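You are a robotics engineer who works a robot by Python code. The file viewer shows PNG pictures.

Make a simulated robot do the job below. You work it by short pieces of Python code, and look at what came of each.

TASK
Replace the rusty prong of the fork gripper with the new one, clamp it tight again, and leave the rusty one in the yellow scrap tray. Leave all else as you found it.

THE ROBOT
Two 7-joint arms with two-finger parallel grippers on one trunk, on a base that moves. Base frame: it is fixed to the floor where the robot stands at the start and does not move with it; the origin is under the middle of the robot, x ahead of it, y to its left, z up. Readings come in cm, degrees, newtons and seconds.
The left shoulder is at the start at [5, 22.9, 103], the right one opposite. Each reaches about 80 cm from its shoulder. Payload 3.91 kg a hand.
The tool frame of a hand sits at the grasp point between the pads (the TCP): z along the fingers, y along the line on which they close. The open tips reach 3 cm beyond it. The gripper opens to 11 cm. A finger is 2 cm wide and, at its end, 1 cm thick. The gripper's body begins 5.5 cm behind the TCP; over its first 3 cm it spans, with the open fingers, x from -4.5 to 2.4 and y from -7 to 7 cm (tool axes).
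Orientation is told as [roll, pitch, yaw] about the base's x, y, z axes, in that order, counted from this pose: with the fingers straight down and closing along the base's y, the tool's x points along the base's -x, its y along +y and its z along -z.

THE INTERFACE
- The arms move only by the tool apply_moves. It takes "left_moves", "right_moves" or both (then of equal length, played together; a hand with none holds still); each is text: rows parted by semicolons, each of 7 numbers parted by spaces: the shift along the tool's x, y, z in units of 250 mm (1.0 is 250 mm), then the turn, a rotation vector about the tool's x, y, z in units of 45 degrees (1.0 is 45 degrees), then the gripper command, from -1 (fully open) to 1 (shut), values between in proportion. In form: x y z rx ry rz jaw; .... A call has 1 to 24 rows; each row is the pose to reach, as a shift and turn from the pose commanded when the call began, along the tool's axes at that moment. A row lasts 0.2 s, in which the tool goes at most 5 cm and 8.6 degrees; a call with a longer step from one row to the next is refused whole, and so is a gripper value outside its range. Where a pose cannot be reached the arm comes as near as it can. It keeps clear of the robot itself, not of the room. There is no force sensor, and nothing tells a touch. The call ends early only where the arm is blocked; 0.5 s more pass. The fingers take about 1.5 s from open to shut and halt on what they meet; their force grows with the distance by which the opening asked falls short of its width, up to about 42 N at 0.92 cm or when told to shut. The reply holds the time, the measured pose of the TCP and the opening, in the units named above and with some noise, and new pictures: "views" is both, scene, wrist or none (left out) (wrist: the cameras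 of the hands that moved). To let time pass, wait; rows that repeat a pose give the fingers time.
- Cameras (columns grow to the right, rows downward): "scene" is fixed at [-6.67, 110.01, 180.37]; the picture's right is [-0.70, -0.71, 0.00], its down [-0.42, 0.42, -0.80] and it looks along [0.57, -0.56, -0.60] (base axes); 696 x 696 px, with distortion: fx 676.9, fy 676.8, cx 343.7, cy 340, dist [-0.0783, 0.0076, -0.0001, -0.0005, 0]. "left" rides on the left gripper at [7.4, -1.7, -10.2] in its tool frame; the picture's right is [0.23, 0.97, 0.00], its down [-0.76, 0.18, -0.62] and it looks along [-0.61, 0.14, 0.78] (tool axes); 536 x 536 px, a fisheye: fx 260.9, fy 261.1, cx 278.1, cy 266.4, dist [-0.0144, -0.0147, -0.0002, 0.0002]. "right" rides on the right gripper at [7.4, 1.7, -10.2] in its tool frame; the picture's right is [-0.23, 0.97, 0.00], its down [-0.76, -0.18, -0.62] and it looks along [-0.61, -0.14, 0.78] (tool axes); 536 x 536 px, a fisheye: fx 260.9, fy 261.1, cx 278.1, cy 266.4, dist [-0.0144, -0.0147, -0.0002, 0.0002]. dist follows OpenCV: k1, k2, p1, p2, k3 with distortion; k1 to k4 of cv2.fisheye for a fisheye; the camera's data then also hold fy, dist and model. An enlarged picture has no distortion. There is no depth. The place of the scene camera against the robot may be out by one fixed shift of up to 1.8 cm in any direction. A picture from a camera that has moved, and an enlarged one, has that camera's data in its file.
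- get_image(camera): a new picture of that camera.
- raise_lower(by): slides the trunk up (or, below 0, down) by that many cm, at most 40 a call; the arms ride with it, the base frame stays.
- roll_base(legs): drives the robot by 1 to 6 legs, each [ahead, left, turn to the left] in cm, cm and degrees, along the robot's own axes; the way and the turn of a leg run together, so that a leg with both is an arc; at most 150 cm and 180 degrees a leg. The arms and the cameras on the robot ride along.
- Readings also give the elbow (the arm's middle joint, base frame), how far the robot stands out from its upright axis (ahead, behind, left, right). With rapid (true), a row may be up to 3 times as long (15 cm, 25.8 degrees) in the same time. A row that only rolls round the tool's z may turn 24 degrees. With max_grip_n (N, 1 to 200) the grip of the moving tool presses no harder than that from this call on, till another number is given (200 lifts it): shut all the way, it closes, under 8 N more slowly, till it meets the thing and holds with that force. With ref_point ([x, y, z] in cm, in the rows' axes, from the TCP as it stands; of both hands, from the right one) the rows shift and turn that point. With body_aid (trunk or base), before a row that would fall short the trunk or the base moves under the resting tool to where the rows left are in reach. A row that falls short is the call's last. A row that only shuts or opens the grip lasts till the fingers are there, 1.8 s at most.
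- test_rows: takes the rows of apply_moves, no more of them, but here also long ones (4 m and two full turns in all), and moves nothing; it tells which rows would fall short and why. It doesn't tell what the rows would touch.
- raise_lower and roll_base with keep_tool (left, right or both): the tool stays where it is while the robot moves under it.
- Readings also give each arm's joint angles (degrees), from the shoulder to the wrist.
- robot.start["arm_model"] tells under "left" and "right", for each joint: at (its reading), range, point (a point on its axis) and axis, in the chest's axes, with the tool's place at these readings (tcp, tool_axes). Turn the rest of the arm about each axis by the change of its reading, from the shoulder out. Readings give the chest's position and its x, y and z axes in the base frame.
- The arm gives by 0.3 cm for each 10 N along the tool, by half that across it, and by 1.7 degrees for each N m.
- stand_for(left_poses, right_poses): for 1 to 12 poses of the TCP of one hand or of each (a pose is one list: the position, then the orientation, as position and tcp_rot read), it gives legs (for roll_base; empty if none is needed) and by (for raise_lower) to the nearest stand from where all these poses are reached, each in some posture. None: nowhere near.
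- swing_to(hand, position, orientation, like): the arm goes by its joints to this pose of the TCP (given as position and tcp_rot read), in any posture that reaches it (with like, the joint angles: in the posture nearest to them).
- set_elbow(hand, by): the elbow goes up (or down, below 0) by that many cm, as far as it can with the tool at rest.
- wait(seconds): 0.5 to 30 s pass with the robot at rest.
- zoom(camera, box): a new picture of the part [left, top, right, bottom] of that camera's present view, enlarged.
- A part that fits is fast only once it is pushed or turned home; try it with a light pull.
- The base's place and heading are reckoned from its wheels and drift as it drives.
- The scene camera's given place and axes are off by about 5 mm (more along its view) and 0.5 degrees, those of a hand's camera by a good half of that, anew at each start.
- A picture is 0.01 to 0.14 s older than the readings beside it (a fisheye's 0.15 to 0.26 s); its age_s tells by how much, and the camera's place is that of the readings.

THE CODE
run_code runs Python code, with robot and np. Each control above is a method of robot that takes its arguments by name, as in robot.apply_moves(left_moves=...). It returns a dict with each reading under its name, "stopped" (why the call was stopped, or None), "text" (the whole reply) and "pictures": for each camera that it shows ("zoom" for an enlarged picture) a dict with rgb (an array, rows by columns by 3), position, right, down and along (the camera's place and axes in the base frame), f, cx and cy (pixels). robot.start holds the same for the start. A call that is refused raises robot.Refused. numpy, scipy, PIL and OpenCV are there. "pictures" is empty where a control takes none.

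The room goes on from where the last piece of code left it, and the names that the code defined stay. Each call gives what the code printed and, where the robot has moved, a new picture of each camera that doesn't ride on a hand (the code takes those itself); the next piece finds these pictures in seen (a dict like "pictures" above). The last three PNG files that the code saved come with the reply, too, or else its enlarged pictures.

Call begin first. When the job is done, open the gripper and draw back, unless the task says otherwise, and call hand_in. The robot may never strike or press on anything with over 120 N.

Request:
begin()

```text
The code runs in /workdir/runs/start0.
t: 0.0
left_position: [38.26, 24.57, 102.55]
left_tcp_rot: [0.1, 0.0, 0.2]
left_gripper_width: 11.01
left_joint angles: [-20.9, 136.4, 37.6, 110.6, 132.7, -82.2, 41.5]
left_elbow: [14.84, 43.55, 123.87]
right_position: [40.33, -10.82, 111.68]
right_tcp_rot: [0.1, 0.0, -0.1]
right_gripper_width: 11.0
right_joint angles: [118.7, 27.4, -76.7, 88.8, -62.6, 115.2, -109.3]
right_elbow: [29.82, -35.63, 116.97]
trunk travel left (down, up): [-25.0, 25.3]
robot x, y, heading: [-0.0, 0.27, -0.4]
stands out: [44.7, 29.5, 50.8, 42.2]
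chest position: [-0.05, -0.05, 102.95]
chest axes: [[1.0, 0.0, 0.0], [0.0, 1.0, 0.0], [0.0, 0.0, 1.0]]
at 0 s; pictures: scene
```

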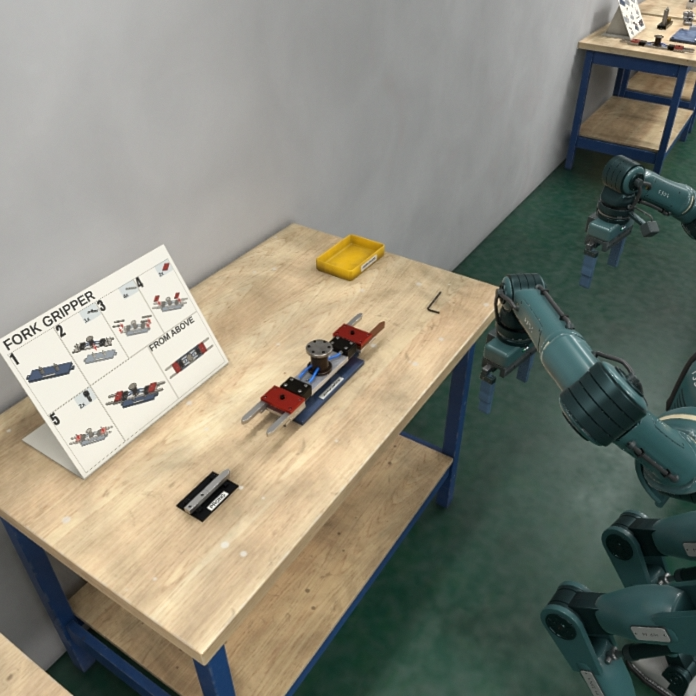

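```python
from PIL import Image
import cv2, json
def save(p,name):
    Image.fromarray(p['rgb']).save(name)
z=robot.zoom(camera='scene',box=[230,290,400,460]); save(z['pictures']['zoom'],'a.png')
z=robot.zoom(camera='scene',box=[0,240,240,480]); save(z['pictures']['zoom'],'b.png')
z=robot.zoom(camera='scene',box=[160,450,260,550]); save(z['pictures']['zoom'],'c.png')
print(z['text'])
print({k:v for k,v in z['pictures']['zoom'].items() if k!='rgb'}, z['pictures']['zoom']['rgb'].shape)
print(robot.start.keys()); print(robot.start['arm_model'])
```

```text
6.79 times; it has an f, cx and cy of its own
{'position': array([ -6.67, 110.01, 180.37]), 'right': array([-0.7047, -0.7095,  0.    ]), 'down': array([-0.425 ,  0.4221, -0.8007]), 'along': array([ 0.5681, -0.5643, -0.599 ]), 'f': 4596.9, 'cx': 1264.9, 'cy': -749.6, 'age_s': 0.03} (696, 696, 3)
dict_keys(['stopped', 'text', 't', 'left_position', 'left_tcp_rot', 'left_gripper_width', 'left_joint angles', 'left_elbow', 'right_position', 'right_tcp_rot', 'right_gripper_width', 'right_joint angles', 'right_elbow', 'trunk travel left (down, up)', 'robot x, y, heading', 'stands out', 'chest position', 'chest axes', 'pictures', 'arm_model'])
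{'left': {'at': [-20.9, 136.43, 37.6, 110.59, 132.71, -82.22, 41.53], 'range': [[-66.0, 170.0], [-23.0, 147.0], [-147.0, 147.0], [2.0, 144.0], [-164.0, 164.0], [-115.0, 115.0], [-172.0, 172.0]], 'point': [[5.0, 16.46, 0.0], [5.0, 22.9, 0.0], [7.4, 29.31, 6.29], [14.79, 43.38, 21.2], [23.03, 38.06, 21.25], [38.18, 24.68, 18.5], [38.18, 24.67, 13.0]], 'axis': [[0.0, -1.0, 0.0], [0.9342, 0.0, -0.3568], [-0.2585, -0.6892, -0.6769], [0.3752, 0.5741, -0.7278], [-0.7424, 0.6562, 0.1349], [-0.6623, -0.7492, -0.0005], [-0.0007, 0.0, 1.0]], 'slides': [False, False, False, False, False, False, False], 'tcp': [38.19, 24.67, -0.5], 'tool_axes': [[-1.0, -0.0009, -0.0007], [-0.0009, 1.0, 0.0], [0.0007, 0.0, -1.0]]}, 'right': {'at': [118.69, 27.43, -76.68, 88.75, -62.56, 115.16, -109.25], 'range': [[-66.0, 170.0], [-23.0, 147.0], [-147.0, 147.0], [2.0, 144.0], [-164.0, 164.0], [-115.0, 115.0], [-172.0, 172.0]], 'point': [[5.0, -16.46, 0.0], [5.0, -22.9, 0.0], [12.24, -27.18, 3.96], [29.7, -35.45, 14.05], [34.12, -28.22, 18.97], [40.23, -10.81, 27.68], [40.23, -10.8, 22.18]], 'axis': [[0.0, -1.0, 0.0], [0.4801, 0.0, -0.8772], [0.7786, -0.4607, 0.4262], [-0.5603, -0.2045, 0.8026], [0.2995, 0.8534, 0.4266], [-0.9436, 0.3312, -0.0002], [0.0007, 0.0014, -1.0]], 'slides': [False, False, False, False, False, False, False], 'tcp': [40.24, -10.78, 8.68], 'tool_axes': [[-1.0, 0.0015, -0.0007], [0.0015, 1.0, 0.0014], [0.0007, 0.0014, -1.0]]}}
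at 0 s; pictures: a.png, b.png, c.png
```

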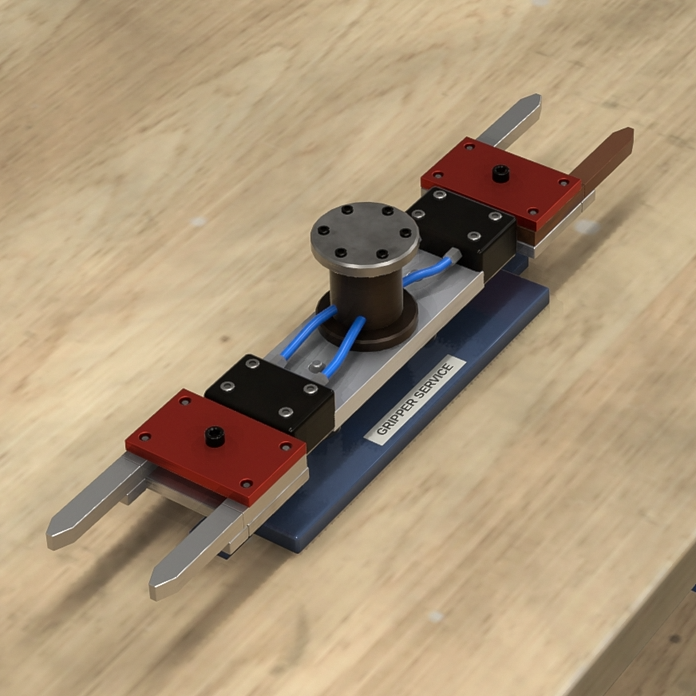

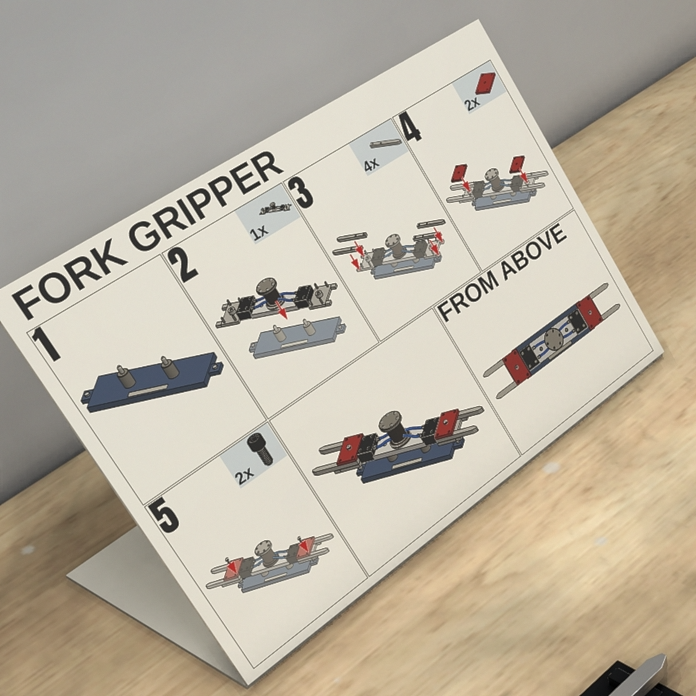

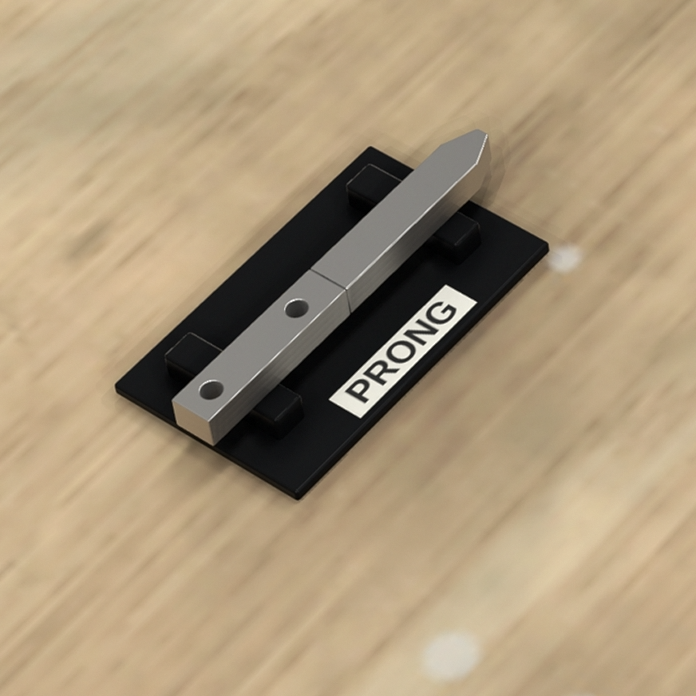

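```python
z=robot.zoom(camera='scene',box=[60,270,200,410]); save(z['pictures']['zoom'],'a.png')
z=robot.zoom(camera='scene',box=[320,300,400,380]); save(z['pictures']['zoom'],'b.png')
z=robot.zoom(camera='scene',box=[310,200,470,360]); save(z['pictures']['zoom'],'c.png')
```

```text
at 0 s; pictures: a.png, b.png, c.png
```

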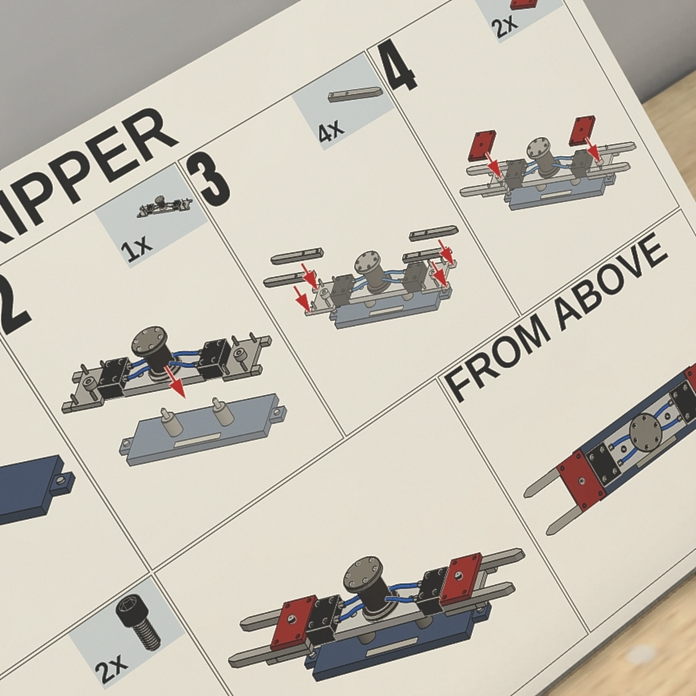

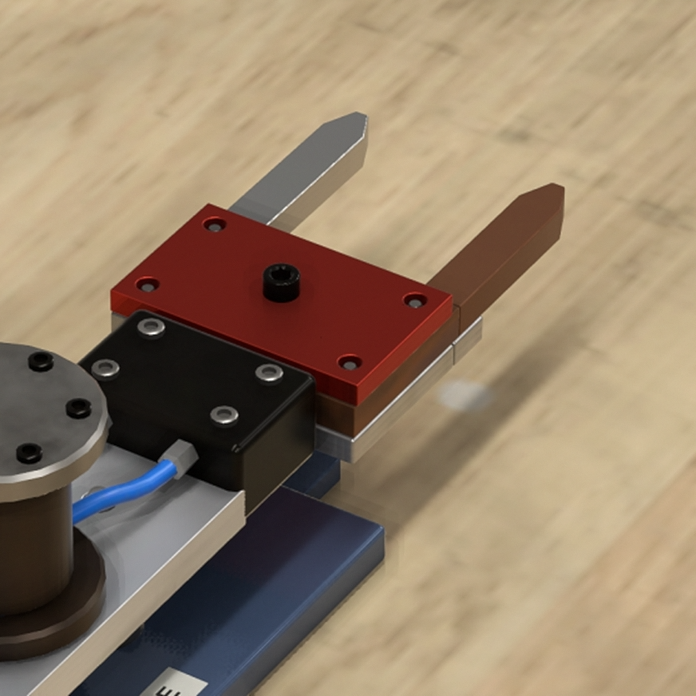

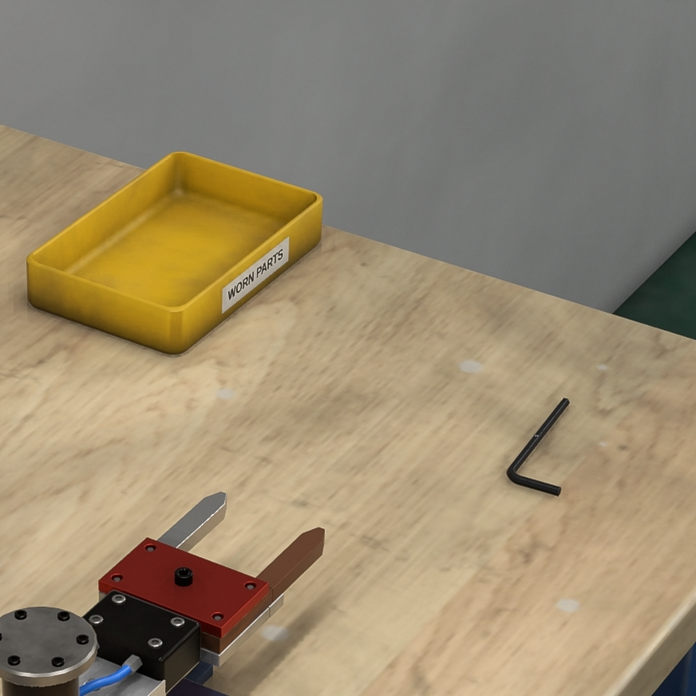

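```python
a=robot.get_image(camera='left'); save(a['pictures']['left'],'a.png')
b=robot.get_image(camera='right'); save(b['pictures']['right'],'b.png')
print(a['text']); print({k:v for k,v in a['pictures']['left'].items() if k!='rgb'})
print({k:v for k,v in robot.start['pictures']['scene'].items() if k!='rgb'})
```

```text
taken
{'position': array([ 30.85,  22.86, 112.72]), 'right': array([-0.2282,  0.9736, -0.    ]), 'down': array([0.761 , 0.1784, 0.6238]), 'along': array([ 0.6074,  0.1423, -0.7816]), 'f': 260.9, 'cx': 278.1, 'cy': 266.4, 'fy': 261.1, 'dist': array([-0.0144, -0.0147, -0.0002,  0.0002]), 'model': 'fisheye', 'age_s': 0.224}
{'position': array([ -6.67, 110.01, 180.37]), 'right': array([-0.7047, -0.7095,  0.    ]), 'down': array([-0.425 ,  0.4221, -0.8007]), 'along': array([ 0.5681, -0.5643, -0.599 ]), 'f': 676.9, 'cx': 343.7, 'cy': 340.0, 'fy': 676.8, 'dist': array([-0.0783,  0.0076, -0.0001, -0.0005,  0.    ]), 'model': 'radial', 'age_s': 0.03}
at 0 s; pictures: a.png, b.png
```

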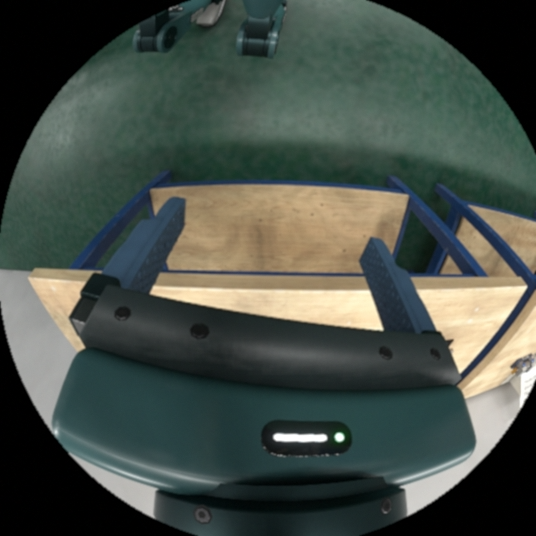

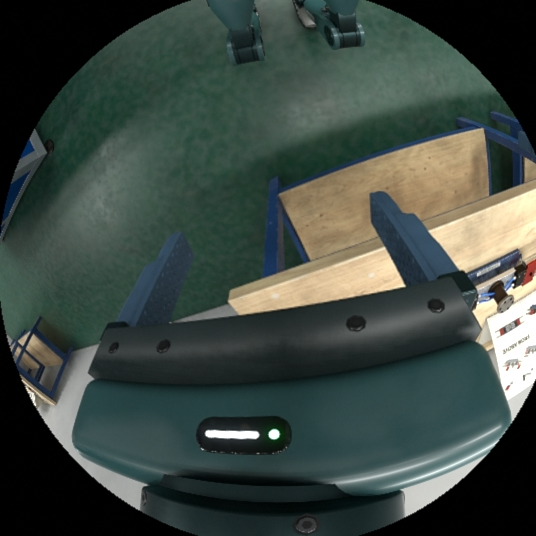

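```python
from scipy.spatial.transform import Rotation as Rot
R0=np.diag([-1.,1,-1])
def rpy2R(r): return Rot.from_euler('xyz',r,degrees=True).as_matrix()@R0
def R2rpy(R): return Rot.from_matrix(R@R0.T).as_euler('xyz',degrees=True)
def ray(p,u,v):
    m=p.get('model')
    fx=p['f']; fy=p.get('fy',fx)
    K=np.array([[fx,0,p['cx']],[0,fy,p['cy']],[0,0,1.]])
    if m=='fisheye':
        xd=(u-p['cx'])/fx; yd=(v-p['cy'])/fy; rd=np.hypot(xd,yd); th=rd; k=p['dist']
        for i in range(30): th=rd/(1+k[0]*th**2+k[1]*th**4+k[2]*th**6+k[3]*th**8)
        d=np.array([xd/rd*np.sin(th),yd/rd*np.sin(th),np.cos(th)])
    elif m=='radial':
        x=cv2.undistortPoints(np.array([[[u,v]]],float),K,np.array(p['dist']))[0,0]; d=np.array([x[0],x[1],1])
    else: d=np.array([(u-p['cx'])/fx,(v-p['cy'])/fy,1])
    d=d[0]*np.array(p['right'])+d[1]*np.array(p['down'])+d[2]*np.array(p['along'])
    return np.array(p['position'],float),d/np.linalg.norm(d)
def proj(p,X):
    X=np.array(X,float)-p['position']; c=np.array([X@p['right'],X@p['down'],X@p['along']])
    fx=p['f']; fy=p.get('fy',fx); m=p.get('model')
    if m=='fisheye':
        r=np.hypot(c[0],c[1]); th=np.arctan2(r,c[2]); k=p['dist']; td=th*(1+k[0]*th**2+k[1]*th**4+k[2]*th**6+k[3]*th**8)
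        return np.array([p['cx']+fx*td*c[0]/r,p['cy']+fy*td*c[1]/r])
    x,y=c[0]/c[2],c[1]/c[2]
    if m=='radial':
        k1,k2,p1,p2,k3=p['dist']; r2=x*x+y*y; s=1+k1*r2+k2*r2*r2+k3*r2**3
        x,y=x*s+2*p1*x*y+p2*(r2+2*x*x), y*s+p1*(r2+2*y*y)+2*p2*x*y
    return np.array([p['cx']+fx*x,p['cy']+fy*y])
def onz(p,u,v,z):
    o,d=ray(p,u,v); return o+d*(z-o[2])/d[2]
def tri(rays):
    A=np.zeros((3,3)); b=np.zeros(3)
    for o,d in rays:
        M=np.eye(3)-np.outer(d,d); A+=M; b+=M@o
    X=np.linalg.solve(A,b)
    return X,[round(float(np.linalg.norm(np.cross(X-o,d))),3) for o,d in rays]
np.set_printoptions(precision=3,suppress=True)
S0=robot.start['pictures']['scene']; L0=a['pictures']['left']; Rr0=b['pictures']['right']
print(tri([ray(S0,497,288),ray(L0,30,277),ray(Rr0,229,298)]))
print(tri([ray(S0,204,655),ray(L0,527,287)]))
for z in (80,85):
  print(z,[ (n,onz(S0,u,v,z+h).round(1)) for n,u,v,h in [('cornerR',497,288,0),('cornerL',204,655,0),('backR',294,224,0),('screw',352,332,6),('screw2',282,396,6),('key',433,303,0),('tray',350,260,0),('prong',208,492,1)]])
```

```text
(array([ 72.755, -30.039,  81.248]), [1.726, 1.167, 1.414])
(array([44.822, 88.818, 83.828]), [0.688, 0.688])
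80 [('cornerR', array([ 75.6, -31.7,  80. ])), ('cornerL', array([46.1, 88. , 80. ])), ('backR', array([144.1, -17.2,  80. ])), ('screw', array([83.7, 17.5, 86. ])), ('screw2', array([78. , 44.1, 86. ])), ('key', array([ 83.4, -13.1,  80. ])), ('tray', array([115.1, -13.6,  80. ])), ('prong', array([71.6, 68.5, 81. ]))]
85 [('cornerR', array([ 71.5, -24.6,  85. ])), ('cornerL', array([43.4, 89.1, 85. ])), ('backR', array([136.6, -10.8,  85. ])), ('screw', array([78.9, 22.4, 91. ])), ('screw2', array([73.5, 47.6, 91. ])), ('key', array([78.9, -7. , 85. ])), ('tray', array([109. ,  -7.4,  85. ])), ('prong', array([67.6, 70.6, 86. ]))]
at 0 s; pictures: none, as the robot has not moved
```

```python
print(tri([ray(L0,152,40),ray(Rr0,245,50),ray(S0,625,540)]))
print(tri([ray(L0,258,43),ray(Rr0,345,35),ray(S0,565,610)]))
z=robot.zoom(camera='scene',box=[396,396,696,696]); save(z['pictures']['zoom'],'a.png')
z=robot.zoom(camera='left',box=[120,0,320,200]); save(z['pictures']['zoom'],'b.png')
print(z['text'],{k:v for k,v in z['pictures']['zoom'].items() if k!='rgb'}, z['pictures']['zoom']['rgb'].shape)
print(tri([ray(L0,152,188),ray(Rr0,280,193),ray(S0,452,457)]))
```

```text
(array([ 16.969, -15.562,  38.526]), [1.116, 0.746, 0.79])
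(array([17.281, 14.634, 40.329]), [0.399, 0.539, 0.194])
0.85 times; it has an f, cx and cy of its own {'position': array([ 30.85,  22.86, 112.72]), 'right': array([-0.228,  0.974, -0.   ]), 'down': array([0.761, 0.178, 0.624]), 'along': array([ 0.607,  0.142, -0.782]), 'f': 220.6, 'cx': 472.9, 'cy': 472.9, 'age_s': 0.224} (536, 536, 3)
(array([ 72.922, -17.422,  24.587]), [0.222, 0.69, 0.736])
at 0 s; pictures: a.png, b.png
```

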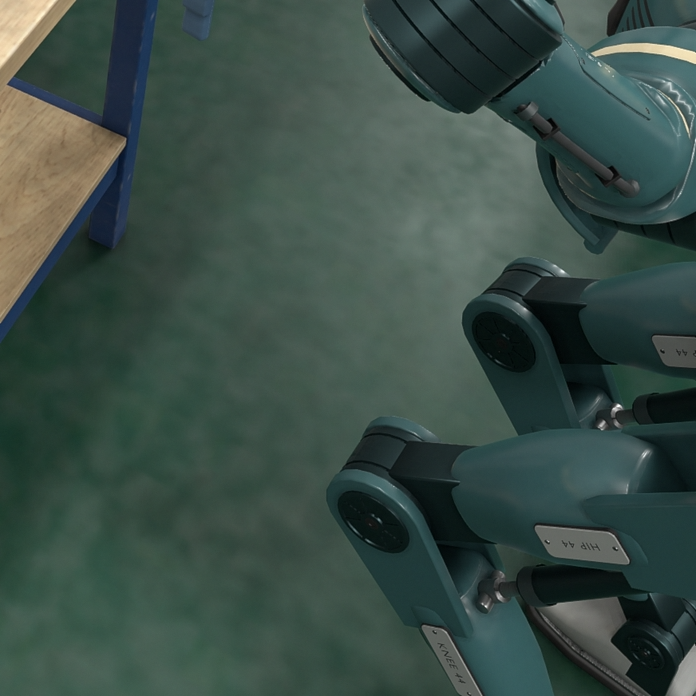

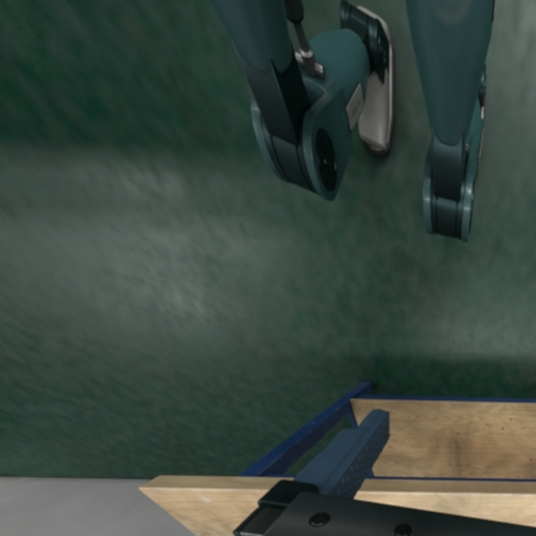

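```python
r=robot.raise_lower(by=8); print(r['text'])
r=robot.roll_base(legs=[[0,0,13.5],[36,2,0]]); print(r['text'])
```

```text
t: 1.5
left_position: [38.23, 24.63, 110.51]
left_tcp_rot: [0.1, 0.0, 0.2]
left_gripper_width: 11.01
left_joint angles: [-21.0, 136.4, 37.5, 110.7, 132.6, -82.1, 41.6]
left_elbow: [14.83, 43.65, 132.6]
right_position: [40.22, -10.78, 119.64]
right_tcp_rot: [0.1, 0.0, -0.1]
right_gripper_width: 11.0
right_joint angles: [118.5, 27.5, -76.6, 88.9, -62.7, 115.1, -109.1]
right_elbow: [29.74, -35.47, 124.94]
trunk travel left (down, up): [-33.0, 17.3]
robot x, y, heading: [-0.0, 0.27, -0.4]
stands out: [44.8, 29.5, 50.8, 42.2]
chest position: [-0.07, -0.07, 110.96]
chest axes: [[1.0, 0.0, -0.0002], [0.0, 1.0, -0.0001], [0.0002, 0.0001, 1.0]]
t: 4.9
left_position: [66.52, 42.53, 110.46]
left_tcp_rot: [0.0, 0.0, 12.7]
left_gripper_width: 11.01
left_joint angles: [-20.9, 136.4, 37.6, 110.6, 132.7, -82.1, 41.5]
left_elbow: [39.44, 55.93, 132.15]
right_position: [76.22, 8.35, 119.73]
right_tcp_rot: [0.1, 0.0, 12.4]
right_gripper_width: 11.0
right_joint angles: [118.6, 27.4, -76.6, 88.9, -62.6, 115.2, -109.2]
right_elbow: [71.38, -18.0, 124.84]
trunk travel left (down, up): [-33.0, 17.3]
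robot x, y, heading: [34.54, 10.03, 12.4]
stands out: [44.8, 29.5, 50.8, 42.2]
chest position: [34.67, 10.13, 111.02]
chest axes: [[0.9759, 0.2184, -0.0003], [-0.2184, 0.9759, 0.0], [0.0003, 0.0001, 1.0]]
at 5 s; pictures: scene
```

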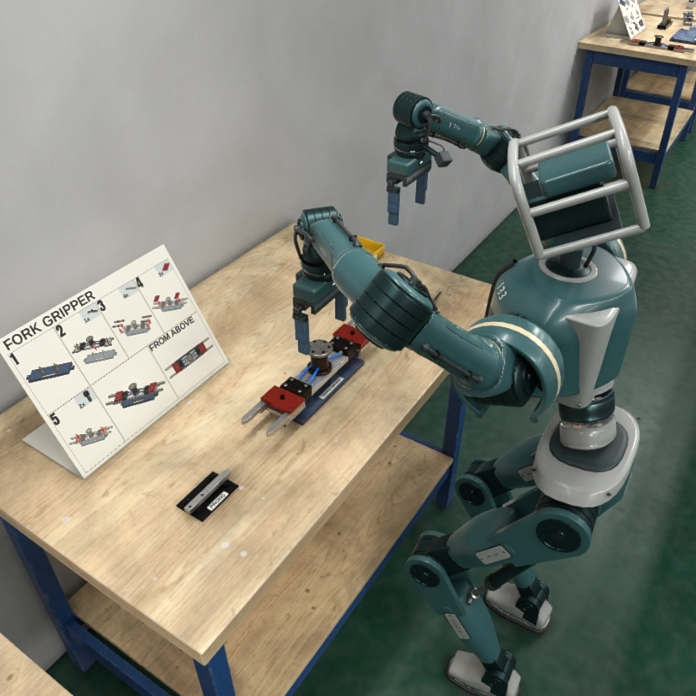

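```python
ST={'last':r}
CMD={}; JAW={'left':-1.0,'right':-1.0}
def meas(h,r=None):
    r=r or ST['last']; return np.array(r[h+'_position'],float), rpy2R(r[h+'_tcp_rot'])
def sync(h=None):
    for k in ([h] if h else ['left','right']): CMD[k]=meas(k)
def w2j(w): return float(np.clip(1-2*w/11.0,-1,1))
def brief(r,hs=('left','right')):
    for h in hs: print(h,r[h+'_position'],r[h+'_tcp_rot'],'w',r[h+'_gripper_width'],'q',r[h+'_joint angles'])
    if r['stopped']: print('STOPPED',r['stopped'])
def rows_for(h,poses,jaws):
    p0,Rc=CMD[h]; out=[]
    for (p,R),j in zip(poses,jaws):
        d=Rc.T@(np.array(p)-p0)/25.0; rv=Rot.from_matrix(Rc.T@R).as_rotvec(degrees=True)/45.0
        out.append(' '.join('%.6f'%x for x in list(d)+list(rv)+[j]))
    return '; '.join(out)
def play(h,poses,jaws=None,verbose=True,**kw):
    if jaws is None: jaws=[JAW[h]]*len(poses)
    i=0
    while i<len(poses):
        n=0
        while i+n<len(poses) and n<24 and Rot.from_matrix(CMD[h][1].T@poses[i+n][1]).magnitude()<np.radians(170): n+=1
        r=robot.apply_moves(**{h+'_moves':rows_for(h,poses[i:i+n],jaws[i:i+n])},**kw)
        ST['last']=r; JAW[h]=jaws[i+n-1]
        if r['stopped']:
            print('STOPPED:',r['stopped']); print(r['text']); sync(h); return r
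        CMD[h]=(np.array(poses[i+n-1][0],float),poses[i+n-1][1]); i+=n
    if verbose:
        brief(r,(h,)); p,R=meas(h); print('   err',(p-CMD[h][0]).round(2),Rot.from_matrix(R@CMD[h][1].T).as_rotvec(degrees=True).round(1))
    return r
def interp(a,b,step=3.0,astep=7.0):
    p0,Ra=a; p1,Rb=b; p1=np.array(p1,float)
    rv=Rot.from_matrix(Rb@Ra.T).as_rotvec()
    n=max(1,int(np.ceil(max(np.linalg.norm(p1-p0)/step,np.degrees(np.linalg.norm(rv))/astep))))
    return [(p0+(p1-p0)*k/n,Rot.from_rotvec(rv*k/n).as_matrix()@Ra) for k in range(1,n+1)]
def toR(h,R):
    if R is None: return CMD[h][1]
    R=np.array(R,float); return rpy2R(R) if R.ndim==1 else R
def go(h,p=None,R=None,step=3.0,astep=7.0,**kw):
    p=CMD[h][0] if p is None else p
    return play(h,interp(CMD[h],(p,toR(h,R)),step,astep),**kw)
def rel(h,d,**kw): return go(h,CMD[h][0]+np.array(d,float),**kw)
def grip(h,w,n=1,**kw): return play(h,[CMD[h]]*n,[w2j(w)]*n,**kw)
def test(h,*targets):
    poses=[];a=CMD[h]
    for p,R in targets:
        b=(np.array(p,float),toR(h,R)); poses+=interp(a,b,10,30); a=b
    t=robot.test_rows(**{h+'_moves':rows_for(h,poses,[JAW[h]]*len(poses))}); print(t['text']); return t
def pic(cam,name=None):
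    p=robot.get_image(camera=cam)['pictures'][cam]
    if name: save(p,name)
    return p
def zoom(cam,box,name=None):
    p=robot.zoom(camera=cam,box=[float(x) for x in box])['pictures']['zoom']
    if name: save(p,name)
    return p
def wait(s=0.5):
    ST['last']=robot.wait(seconds=s); return ST['last']
for i in range(4):
    brief(wait(0.5))
sync()
print(pic('right')['position'],pic('right')['position'])
pl=pic('left','a.png'); pr=pic('right','b.png')
```

```text
left [66.54, 42.54, 110.48] [0.0, 0.0, 12.7] w 11.01 q [-20.9, 136.4, 37.6, 110.6, 132.7, -82.1, 41.5]
right [76.25, 8.34, 119.74] [0.1, 0.0, 12.4] w 11.0 q [118.6, 27.4, -76.6, 88.9, -62.6, 115.2, -109.2]
left [66.54, 42.54, 110.48] [0.0, 0.0, 12.7] w 11.01 q [-20.9, 136.4, 37.6, 110.6, 132.7, -82.1, 41.5]
right [76.25, 8.34, 119.74] [0.1, 0.0, 12.4] w 11.0 q [118.6, 27.5, -76.6, 88.8, -62.6, 115.2, -109.2]
left [66.54, 42.54, 110.48] [0.0, 0.0, 12.7] w 11.01 q [-20.9, 136.4, 37.6, 110.6, 132.7, -82.1, 41.5]
right [76.25, 8.34, 119.74] [0.1, 0.0, 12.4] w 11.0 q [118.6, 27.5, -76.6, 88.8, -62.6, 115.2, -109.2]
left [66.54, 42.54, 110.48] [0.0, 0.0, 12.7] w 11.01 q [-20.9, 136.4, 37.6, 110.6, 132.7, -82.1, 41.5]
right [76.25, 8.35, 119.74] [0.1, 0.0, 12.4] w 11.0 q [118.6, 27.4, -76.6, 88.8, -62.6, 115.2, -109.2]
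[ 68.65   8.54 129.91] [ 68.65   8.54 129.91]
at 7 s; pictures: scene, a.png, b.png
```

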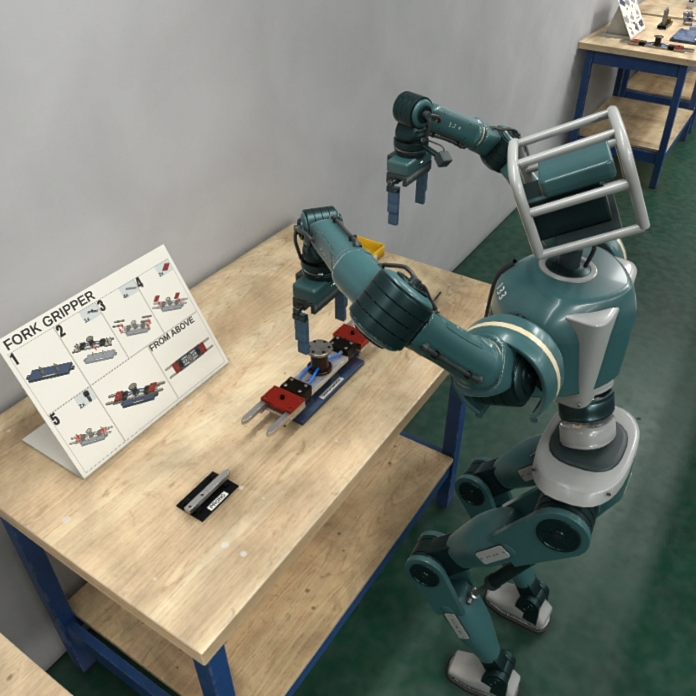

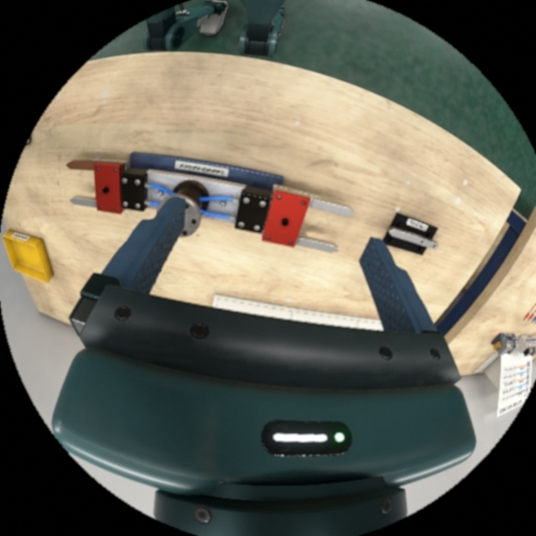

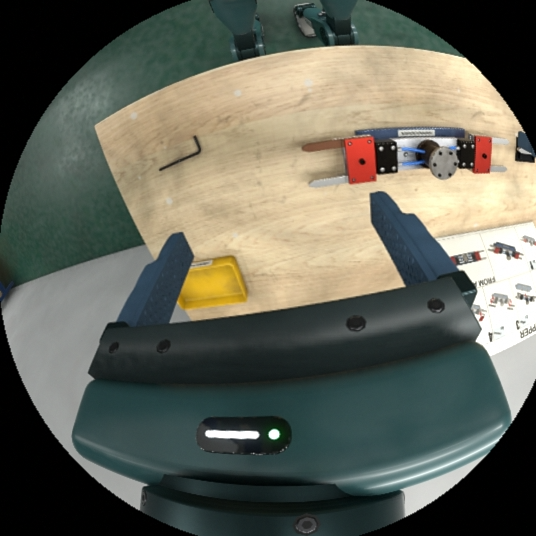

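```python
print('screw',tri([ray(pl,106,189),ray(pr,363,160)]), onz(S0,352,332,88))
print('screw2',tri([ray(pl,285,221),ray(pr,484,156)]))
print('rusty tip',tri([ray(pl,67,165),ray(pr,302,148)]))
print('corner',tri([ray(S0,497,288),ray(pr,95,126)]))
print('key corner',tri([ray(S0,428,309),ray(pr,200,151)]))
def look(cam,X,half,name=None):
    p=pic(cam); c=proj(p,X)
    N=p['rgb'].shape[0]
    c=np.clip(c,half,N-half)
    return zoom(cam,[c[0]-half,c[1]-half,c[0]+half,c[1]+half],name)
z1=zoom('right',[290,100,410,220],'a.png'); z2=zoom('right',[140,110,230,200],'b.png'); z3=zoom('left',[370,190,460,280],'c.png')
print({k:v for k,v in z1.items() if k!='rgb'})
```

```text
screw (array([78.836, 21.774, 91.077]), [0.179, 0.179]) [81.775 19.449 88.   ]
screw2 (array([73.855, 46.917, 91.078]), [0.047, 0.047])
rusty tip (array([77.829, 12.297, 89.784]), [0.315, 0.315])
corner (array([ 69.734, -23.863,  87.064]), [1.511, 1.511])
key corner (array([78.769, -5.376, 83.99 ]), [0.274, 0.274])
{'position': array([ 68.65,   8.54, 129.91]), 'right': array([0.01 , 1.   , 0.002]), 'down': array([ 0.782, -0.009,  0.623]), 'along': array([ 0.624, -0.005, -0.782]), 'f': 797.4, 'cx': -20.1, 'cy': 679.3, 'age_s': 0.219}
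at 7 s; pictures: a.png, b.png, c.png
```

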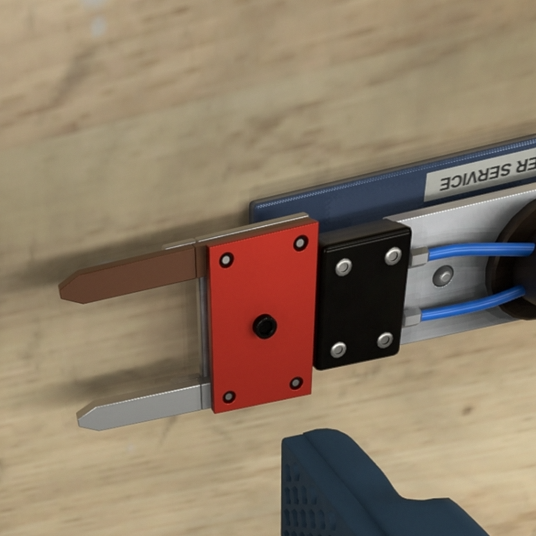

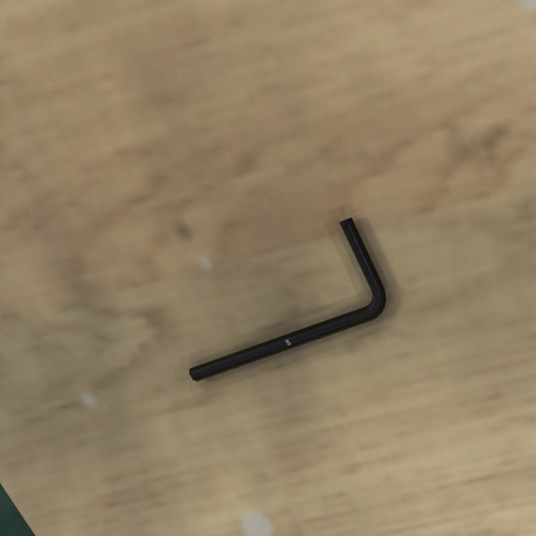

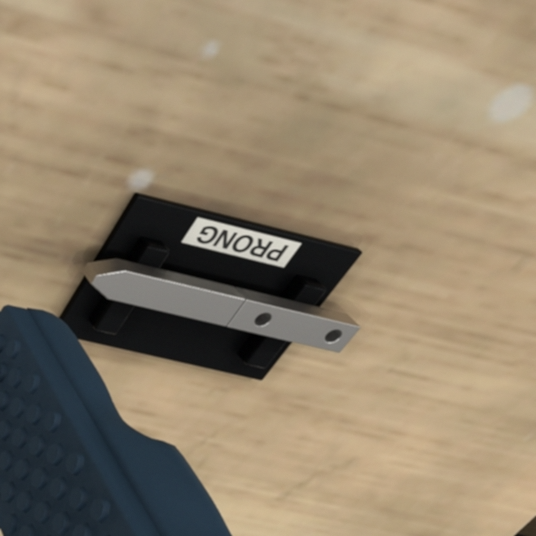

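```python
SC=np.array([78.8,21.8,91.0])
go('left',[62,52,110.5])
go('right',[78,19,104],[0,0,12])
VR=[]
def snap(h,X,half,name=None):
    wait(0.5)
    p=look(h,X,half,name); p['tcp']=meas(h); p['h']=h; return p
VR.append(snap('right',SC+[0,2,0],70,'a.png'))
pic('right','b.png')
```

```text
left [61.75, 51.85, 110.44] [-0.3, -0.2, 12.6] w 11.01 q [-9.3, 119.8, 27.4, 111.4, 123.4, -93.0, 32.0]
   err [-0.25 -0.15 -0.06] [-0.2 -0.3 -0.1]
right [77.93, 18.93, 103.67] [-0.1, 0.1, 12.2] w 11.0 q [111.2, 14.7, -96.0, 88.3, -69.4, 90.4, -106.9]
   err [-0.07 -0.07 -0.33] [-0.1  0.1  0.2]
at 11 s; pictures: scene, a.png, b.png
```

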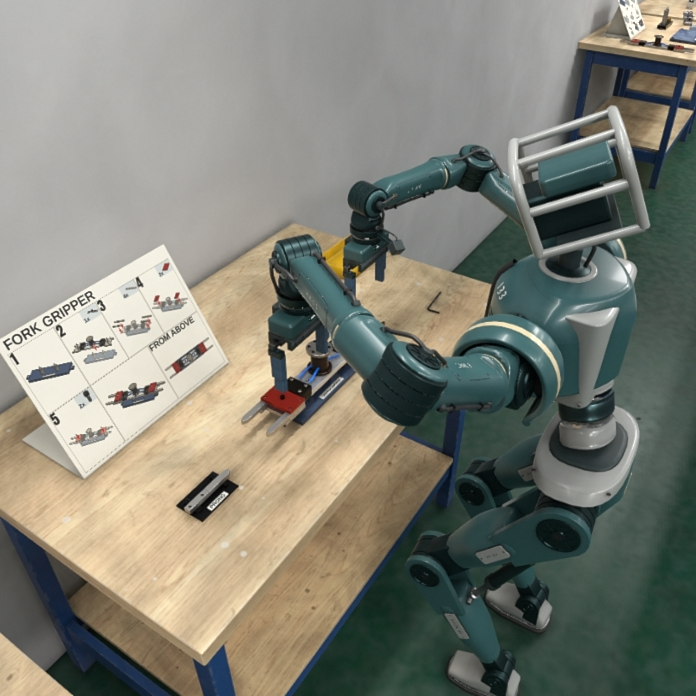

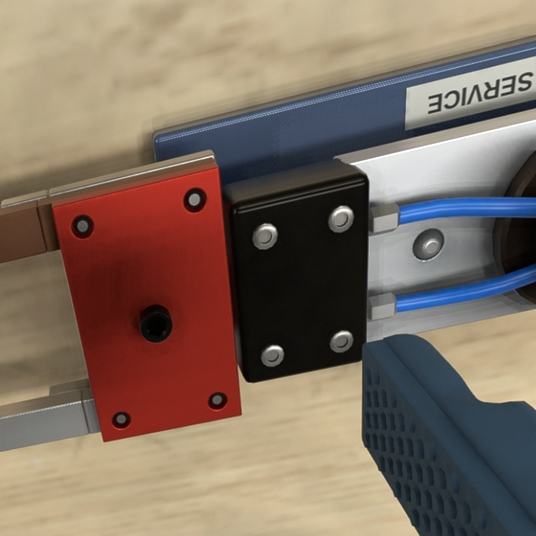

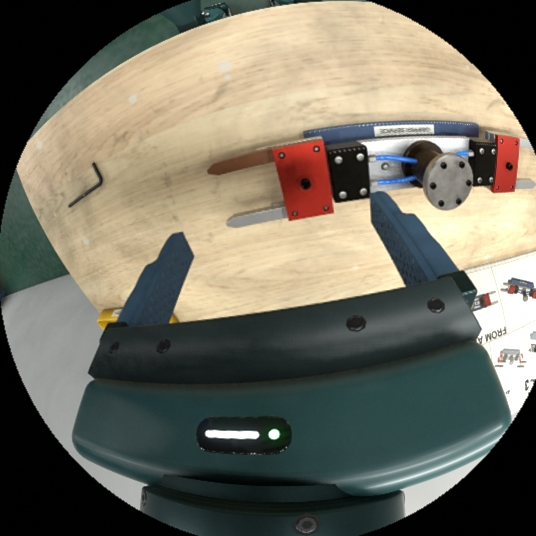

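```python
print(VR[0]['tcp'][0], CMD['right'][0])
poses=[([80,19,100],[0,0,12]),([79,18,101],[0,0,-35]),([79,18,101],[0,0,-80]),([78,20,103],[0,0,-130]),([79,20,103],[0,0,-170]),([78,18,101],[0,0,-80])]
for p,o in poses:
    go('right',p,o,astep=8)
    VR.append(snap('right',SC+[0,1.5,0],75)); print('   settled',VR[-1]['tcp'][0]-CMD['right'][0], ST['last']['chest position'])
def sheet(ps,name,cols=3,sz=None):
    ims=[p['rgb'] if isinstance(p,dict) else p for p in ps]
    if sz: ims=[cv2.resize(i,(sz,sz),interpolation=cv2.INTER_AREA) for i in ims]
    while len(ims)%cols: ims.append(np.zeros_like(ims[0]))
    Image.fromarray(np.vstack([np.hstack(ims[i:i+cols]) for i in range(0,len(ims),cols)])).save(name)
sheet(VR[1:],'a.png')
```

```text
[ 78.01  19.01 103.81] [ 78.  19. 104.]
right [79.97, 19.13, 99.92] [0.0, 0.1, 12.2] w 11.0 q [107.9, 14.3, -99.3, 86.0, -72.3, 86.8, -109.6]
   err [-0.03  0.13 -0.08] [-0.   0.1  0.2]
   settled [-0.03  0.12 -0.08] [34.7, 10.14, 110.98]
right [78.97, 18.09, 100.88] [0.0, 0.0, -35.0] w 11.0 q [112.3, 15.6, -102.8, 89.7, -68.4, 84.1, -61.8]
   err [-0.03  0.09 -0.12] [0. 0. 0.]
   settled [-0.02  0.08 -0.12] [34.7, 10.14, 111.06]
right [79.04, 18.0, 100.86] [-0.2, 0.0, -79.9] w 11.0 q [116.1, 14.9, -107.8, 89.8, -64.3, 80.6, -18.9]
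   err [ 0.04  0.   -0.14] [-0.   0.2  0.1]
   settled [ 0.05  0.   -0.13] [34.63, 10.08, 110.98]
right [78.09, 19.92, 102.83] [-0.1, -0.1, -130.0] w 11.0 q [122.7, 9.8, -112.6, 86.7, -56.0, 78.1, 29.4]
   err [ 0.09 -0.08 -0.17] [-0.   0.1 -0. ]
   settled [ 0.08 -0.09 -0.17] [34.64, 10.13, 110.9]
right [79.07, 19.85, 102.98] [0.1, 0.0, -169.9] w 11.0 q [126.5, 7.4, -119.0, 84.6, -50.1, 74.8, 64.4]
   err [ 0.07 -0.15 -0.02] [-0.1 -0.   0.1]
   settled [ 0.08 -0.16 -0.02] [34.73, 10.06, 111.06]
right [78.03, 17.93, 100.85] [0.3, 0.0, -79.8] w 11.0 q [116.7, 15.4, -107.2, 92.1, -64.6, 80.4, -16.9]
   err [ 0.03 -0.07 -0.15] [ 0.1 -0.3  0.2]
   settled [ 0.02 -0.06 -0.15] [34.66, 10.23, 110.93]
at 24 s; pictures: scene, a.png
```

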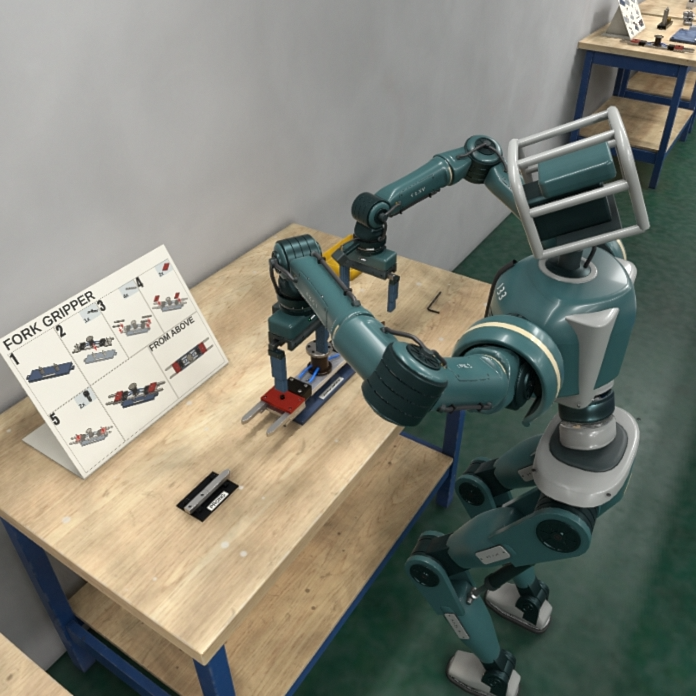

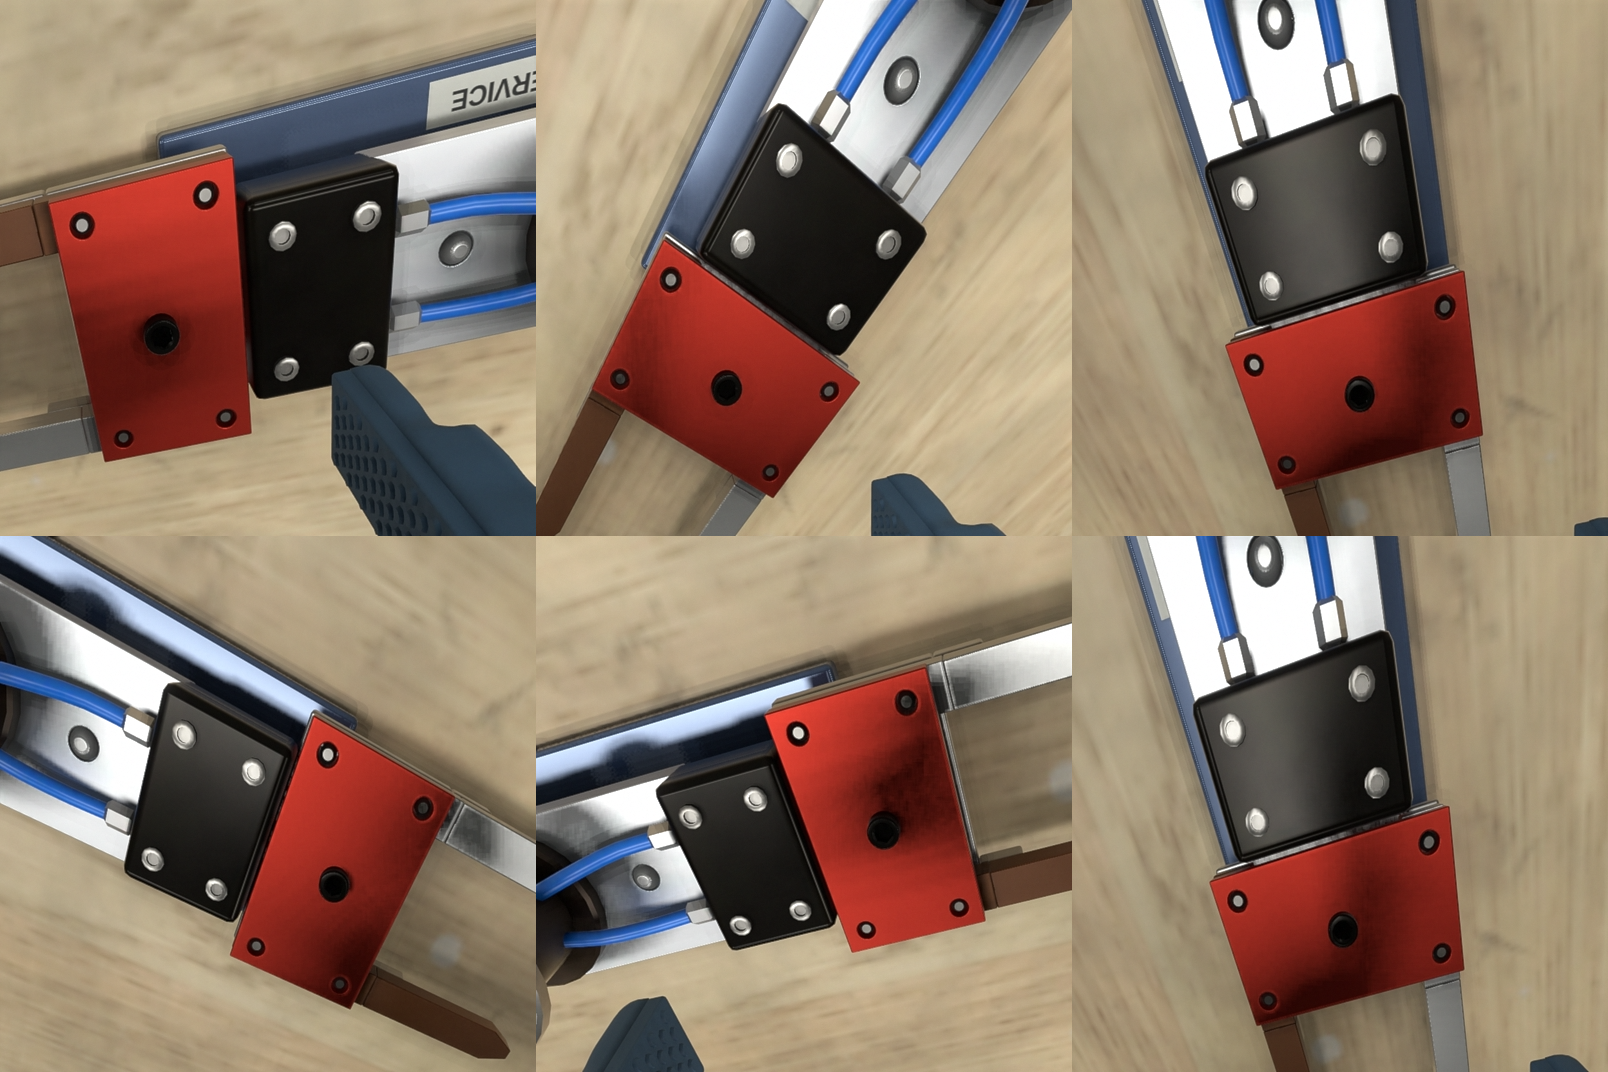

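```python
def aim(X,d,rpy):
    R=rpy2R(rpy); return np.array(X)-d*R[:,2],R
for d,o in [(11,[25,0,-30]),(11,[0,-28,0]),(11,[0,15,10]),(10,[0,-25,-60])]:
    p,R=aim(SC+[0,-1,0],d,o); print(p)
    go('right',p,R,astep=8)
    VR.append(snap('right',SC+[0,1.5,0],75))
sheet(VR[7:],'a.png',2)
```

```text
[ 76.476  16.774 100.969]
right [76.39, 16.95, 100.92] [24.9, -0.3, -29.8] w 11.0 q [115.9, 31.2, -104.3, 116.0, -85.6, 60.2, -52.0]
   err [-0.09  0.18 -0.05] [-0.2 -0.2  0.2]
[ 73.636  20.8   100.712]
right [73.52, 20.92, 100.69] [0.2, -28.2, 0.1] w 11.0 q [123.6, 6.2, -108.0, 110.2, -89.0, 77.2, -66.3]
   err [-0.12  0.12 -0.02] [ 0.2 -0.2  0.2]
[ 81.604  21.294 101.625]
right [81.61, 21.32, 101.45] [0.2, 15.3, 10.3] w 11.0 q [105.4, 4.6, -99.6, 62.1, -59.3, 97.8, -120.5]
   err [ 0.01  0.03 -0.18] [0.1 0.3 0.2]
[ 76.687  24.46  100.063]
right [76.74, 24.21, 100.13] [0.0, -25.0, -59.7] w 11.0 q [121.2, -12.4, -117.0, 73.5, -63.4, 91.6, -34.3]
   err [ 0.05 -0.25  0.07] [0.  0.  0.3]
at 33 s; pictures: scene, a.png
```

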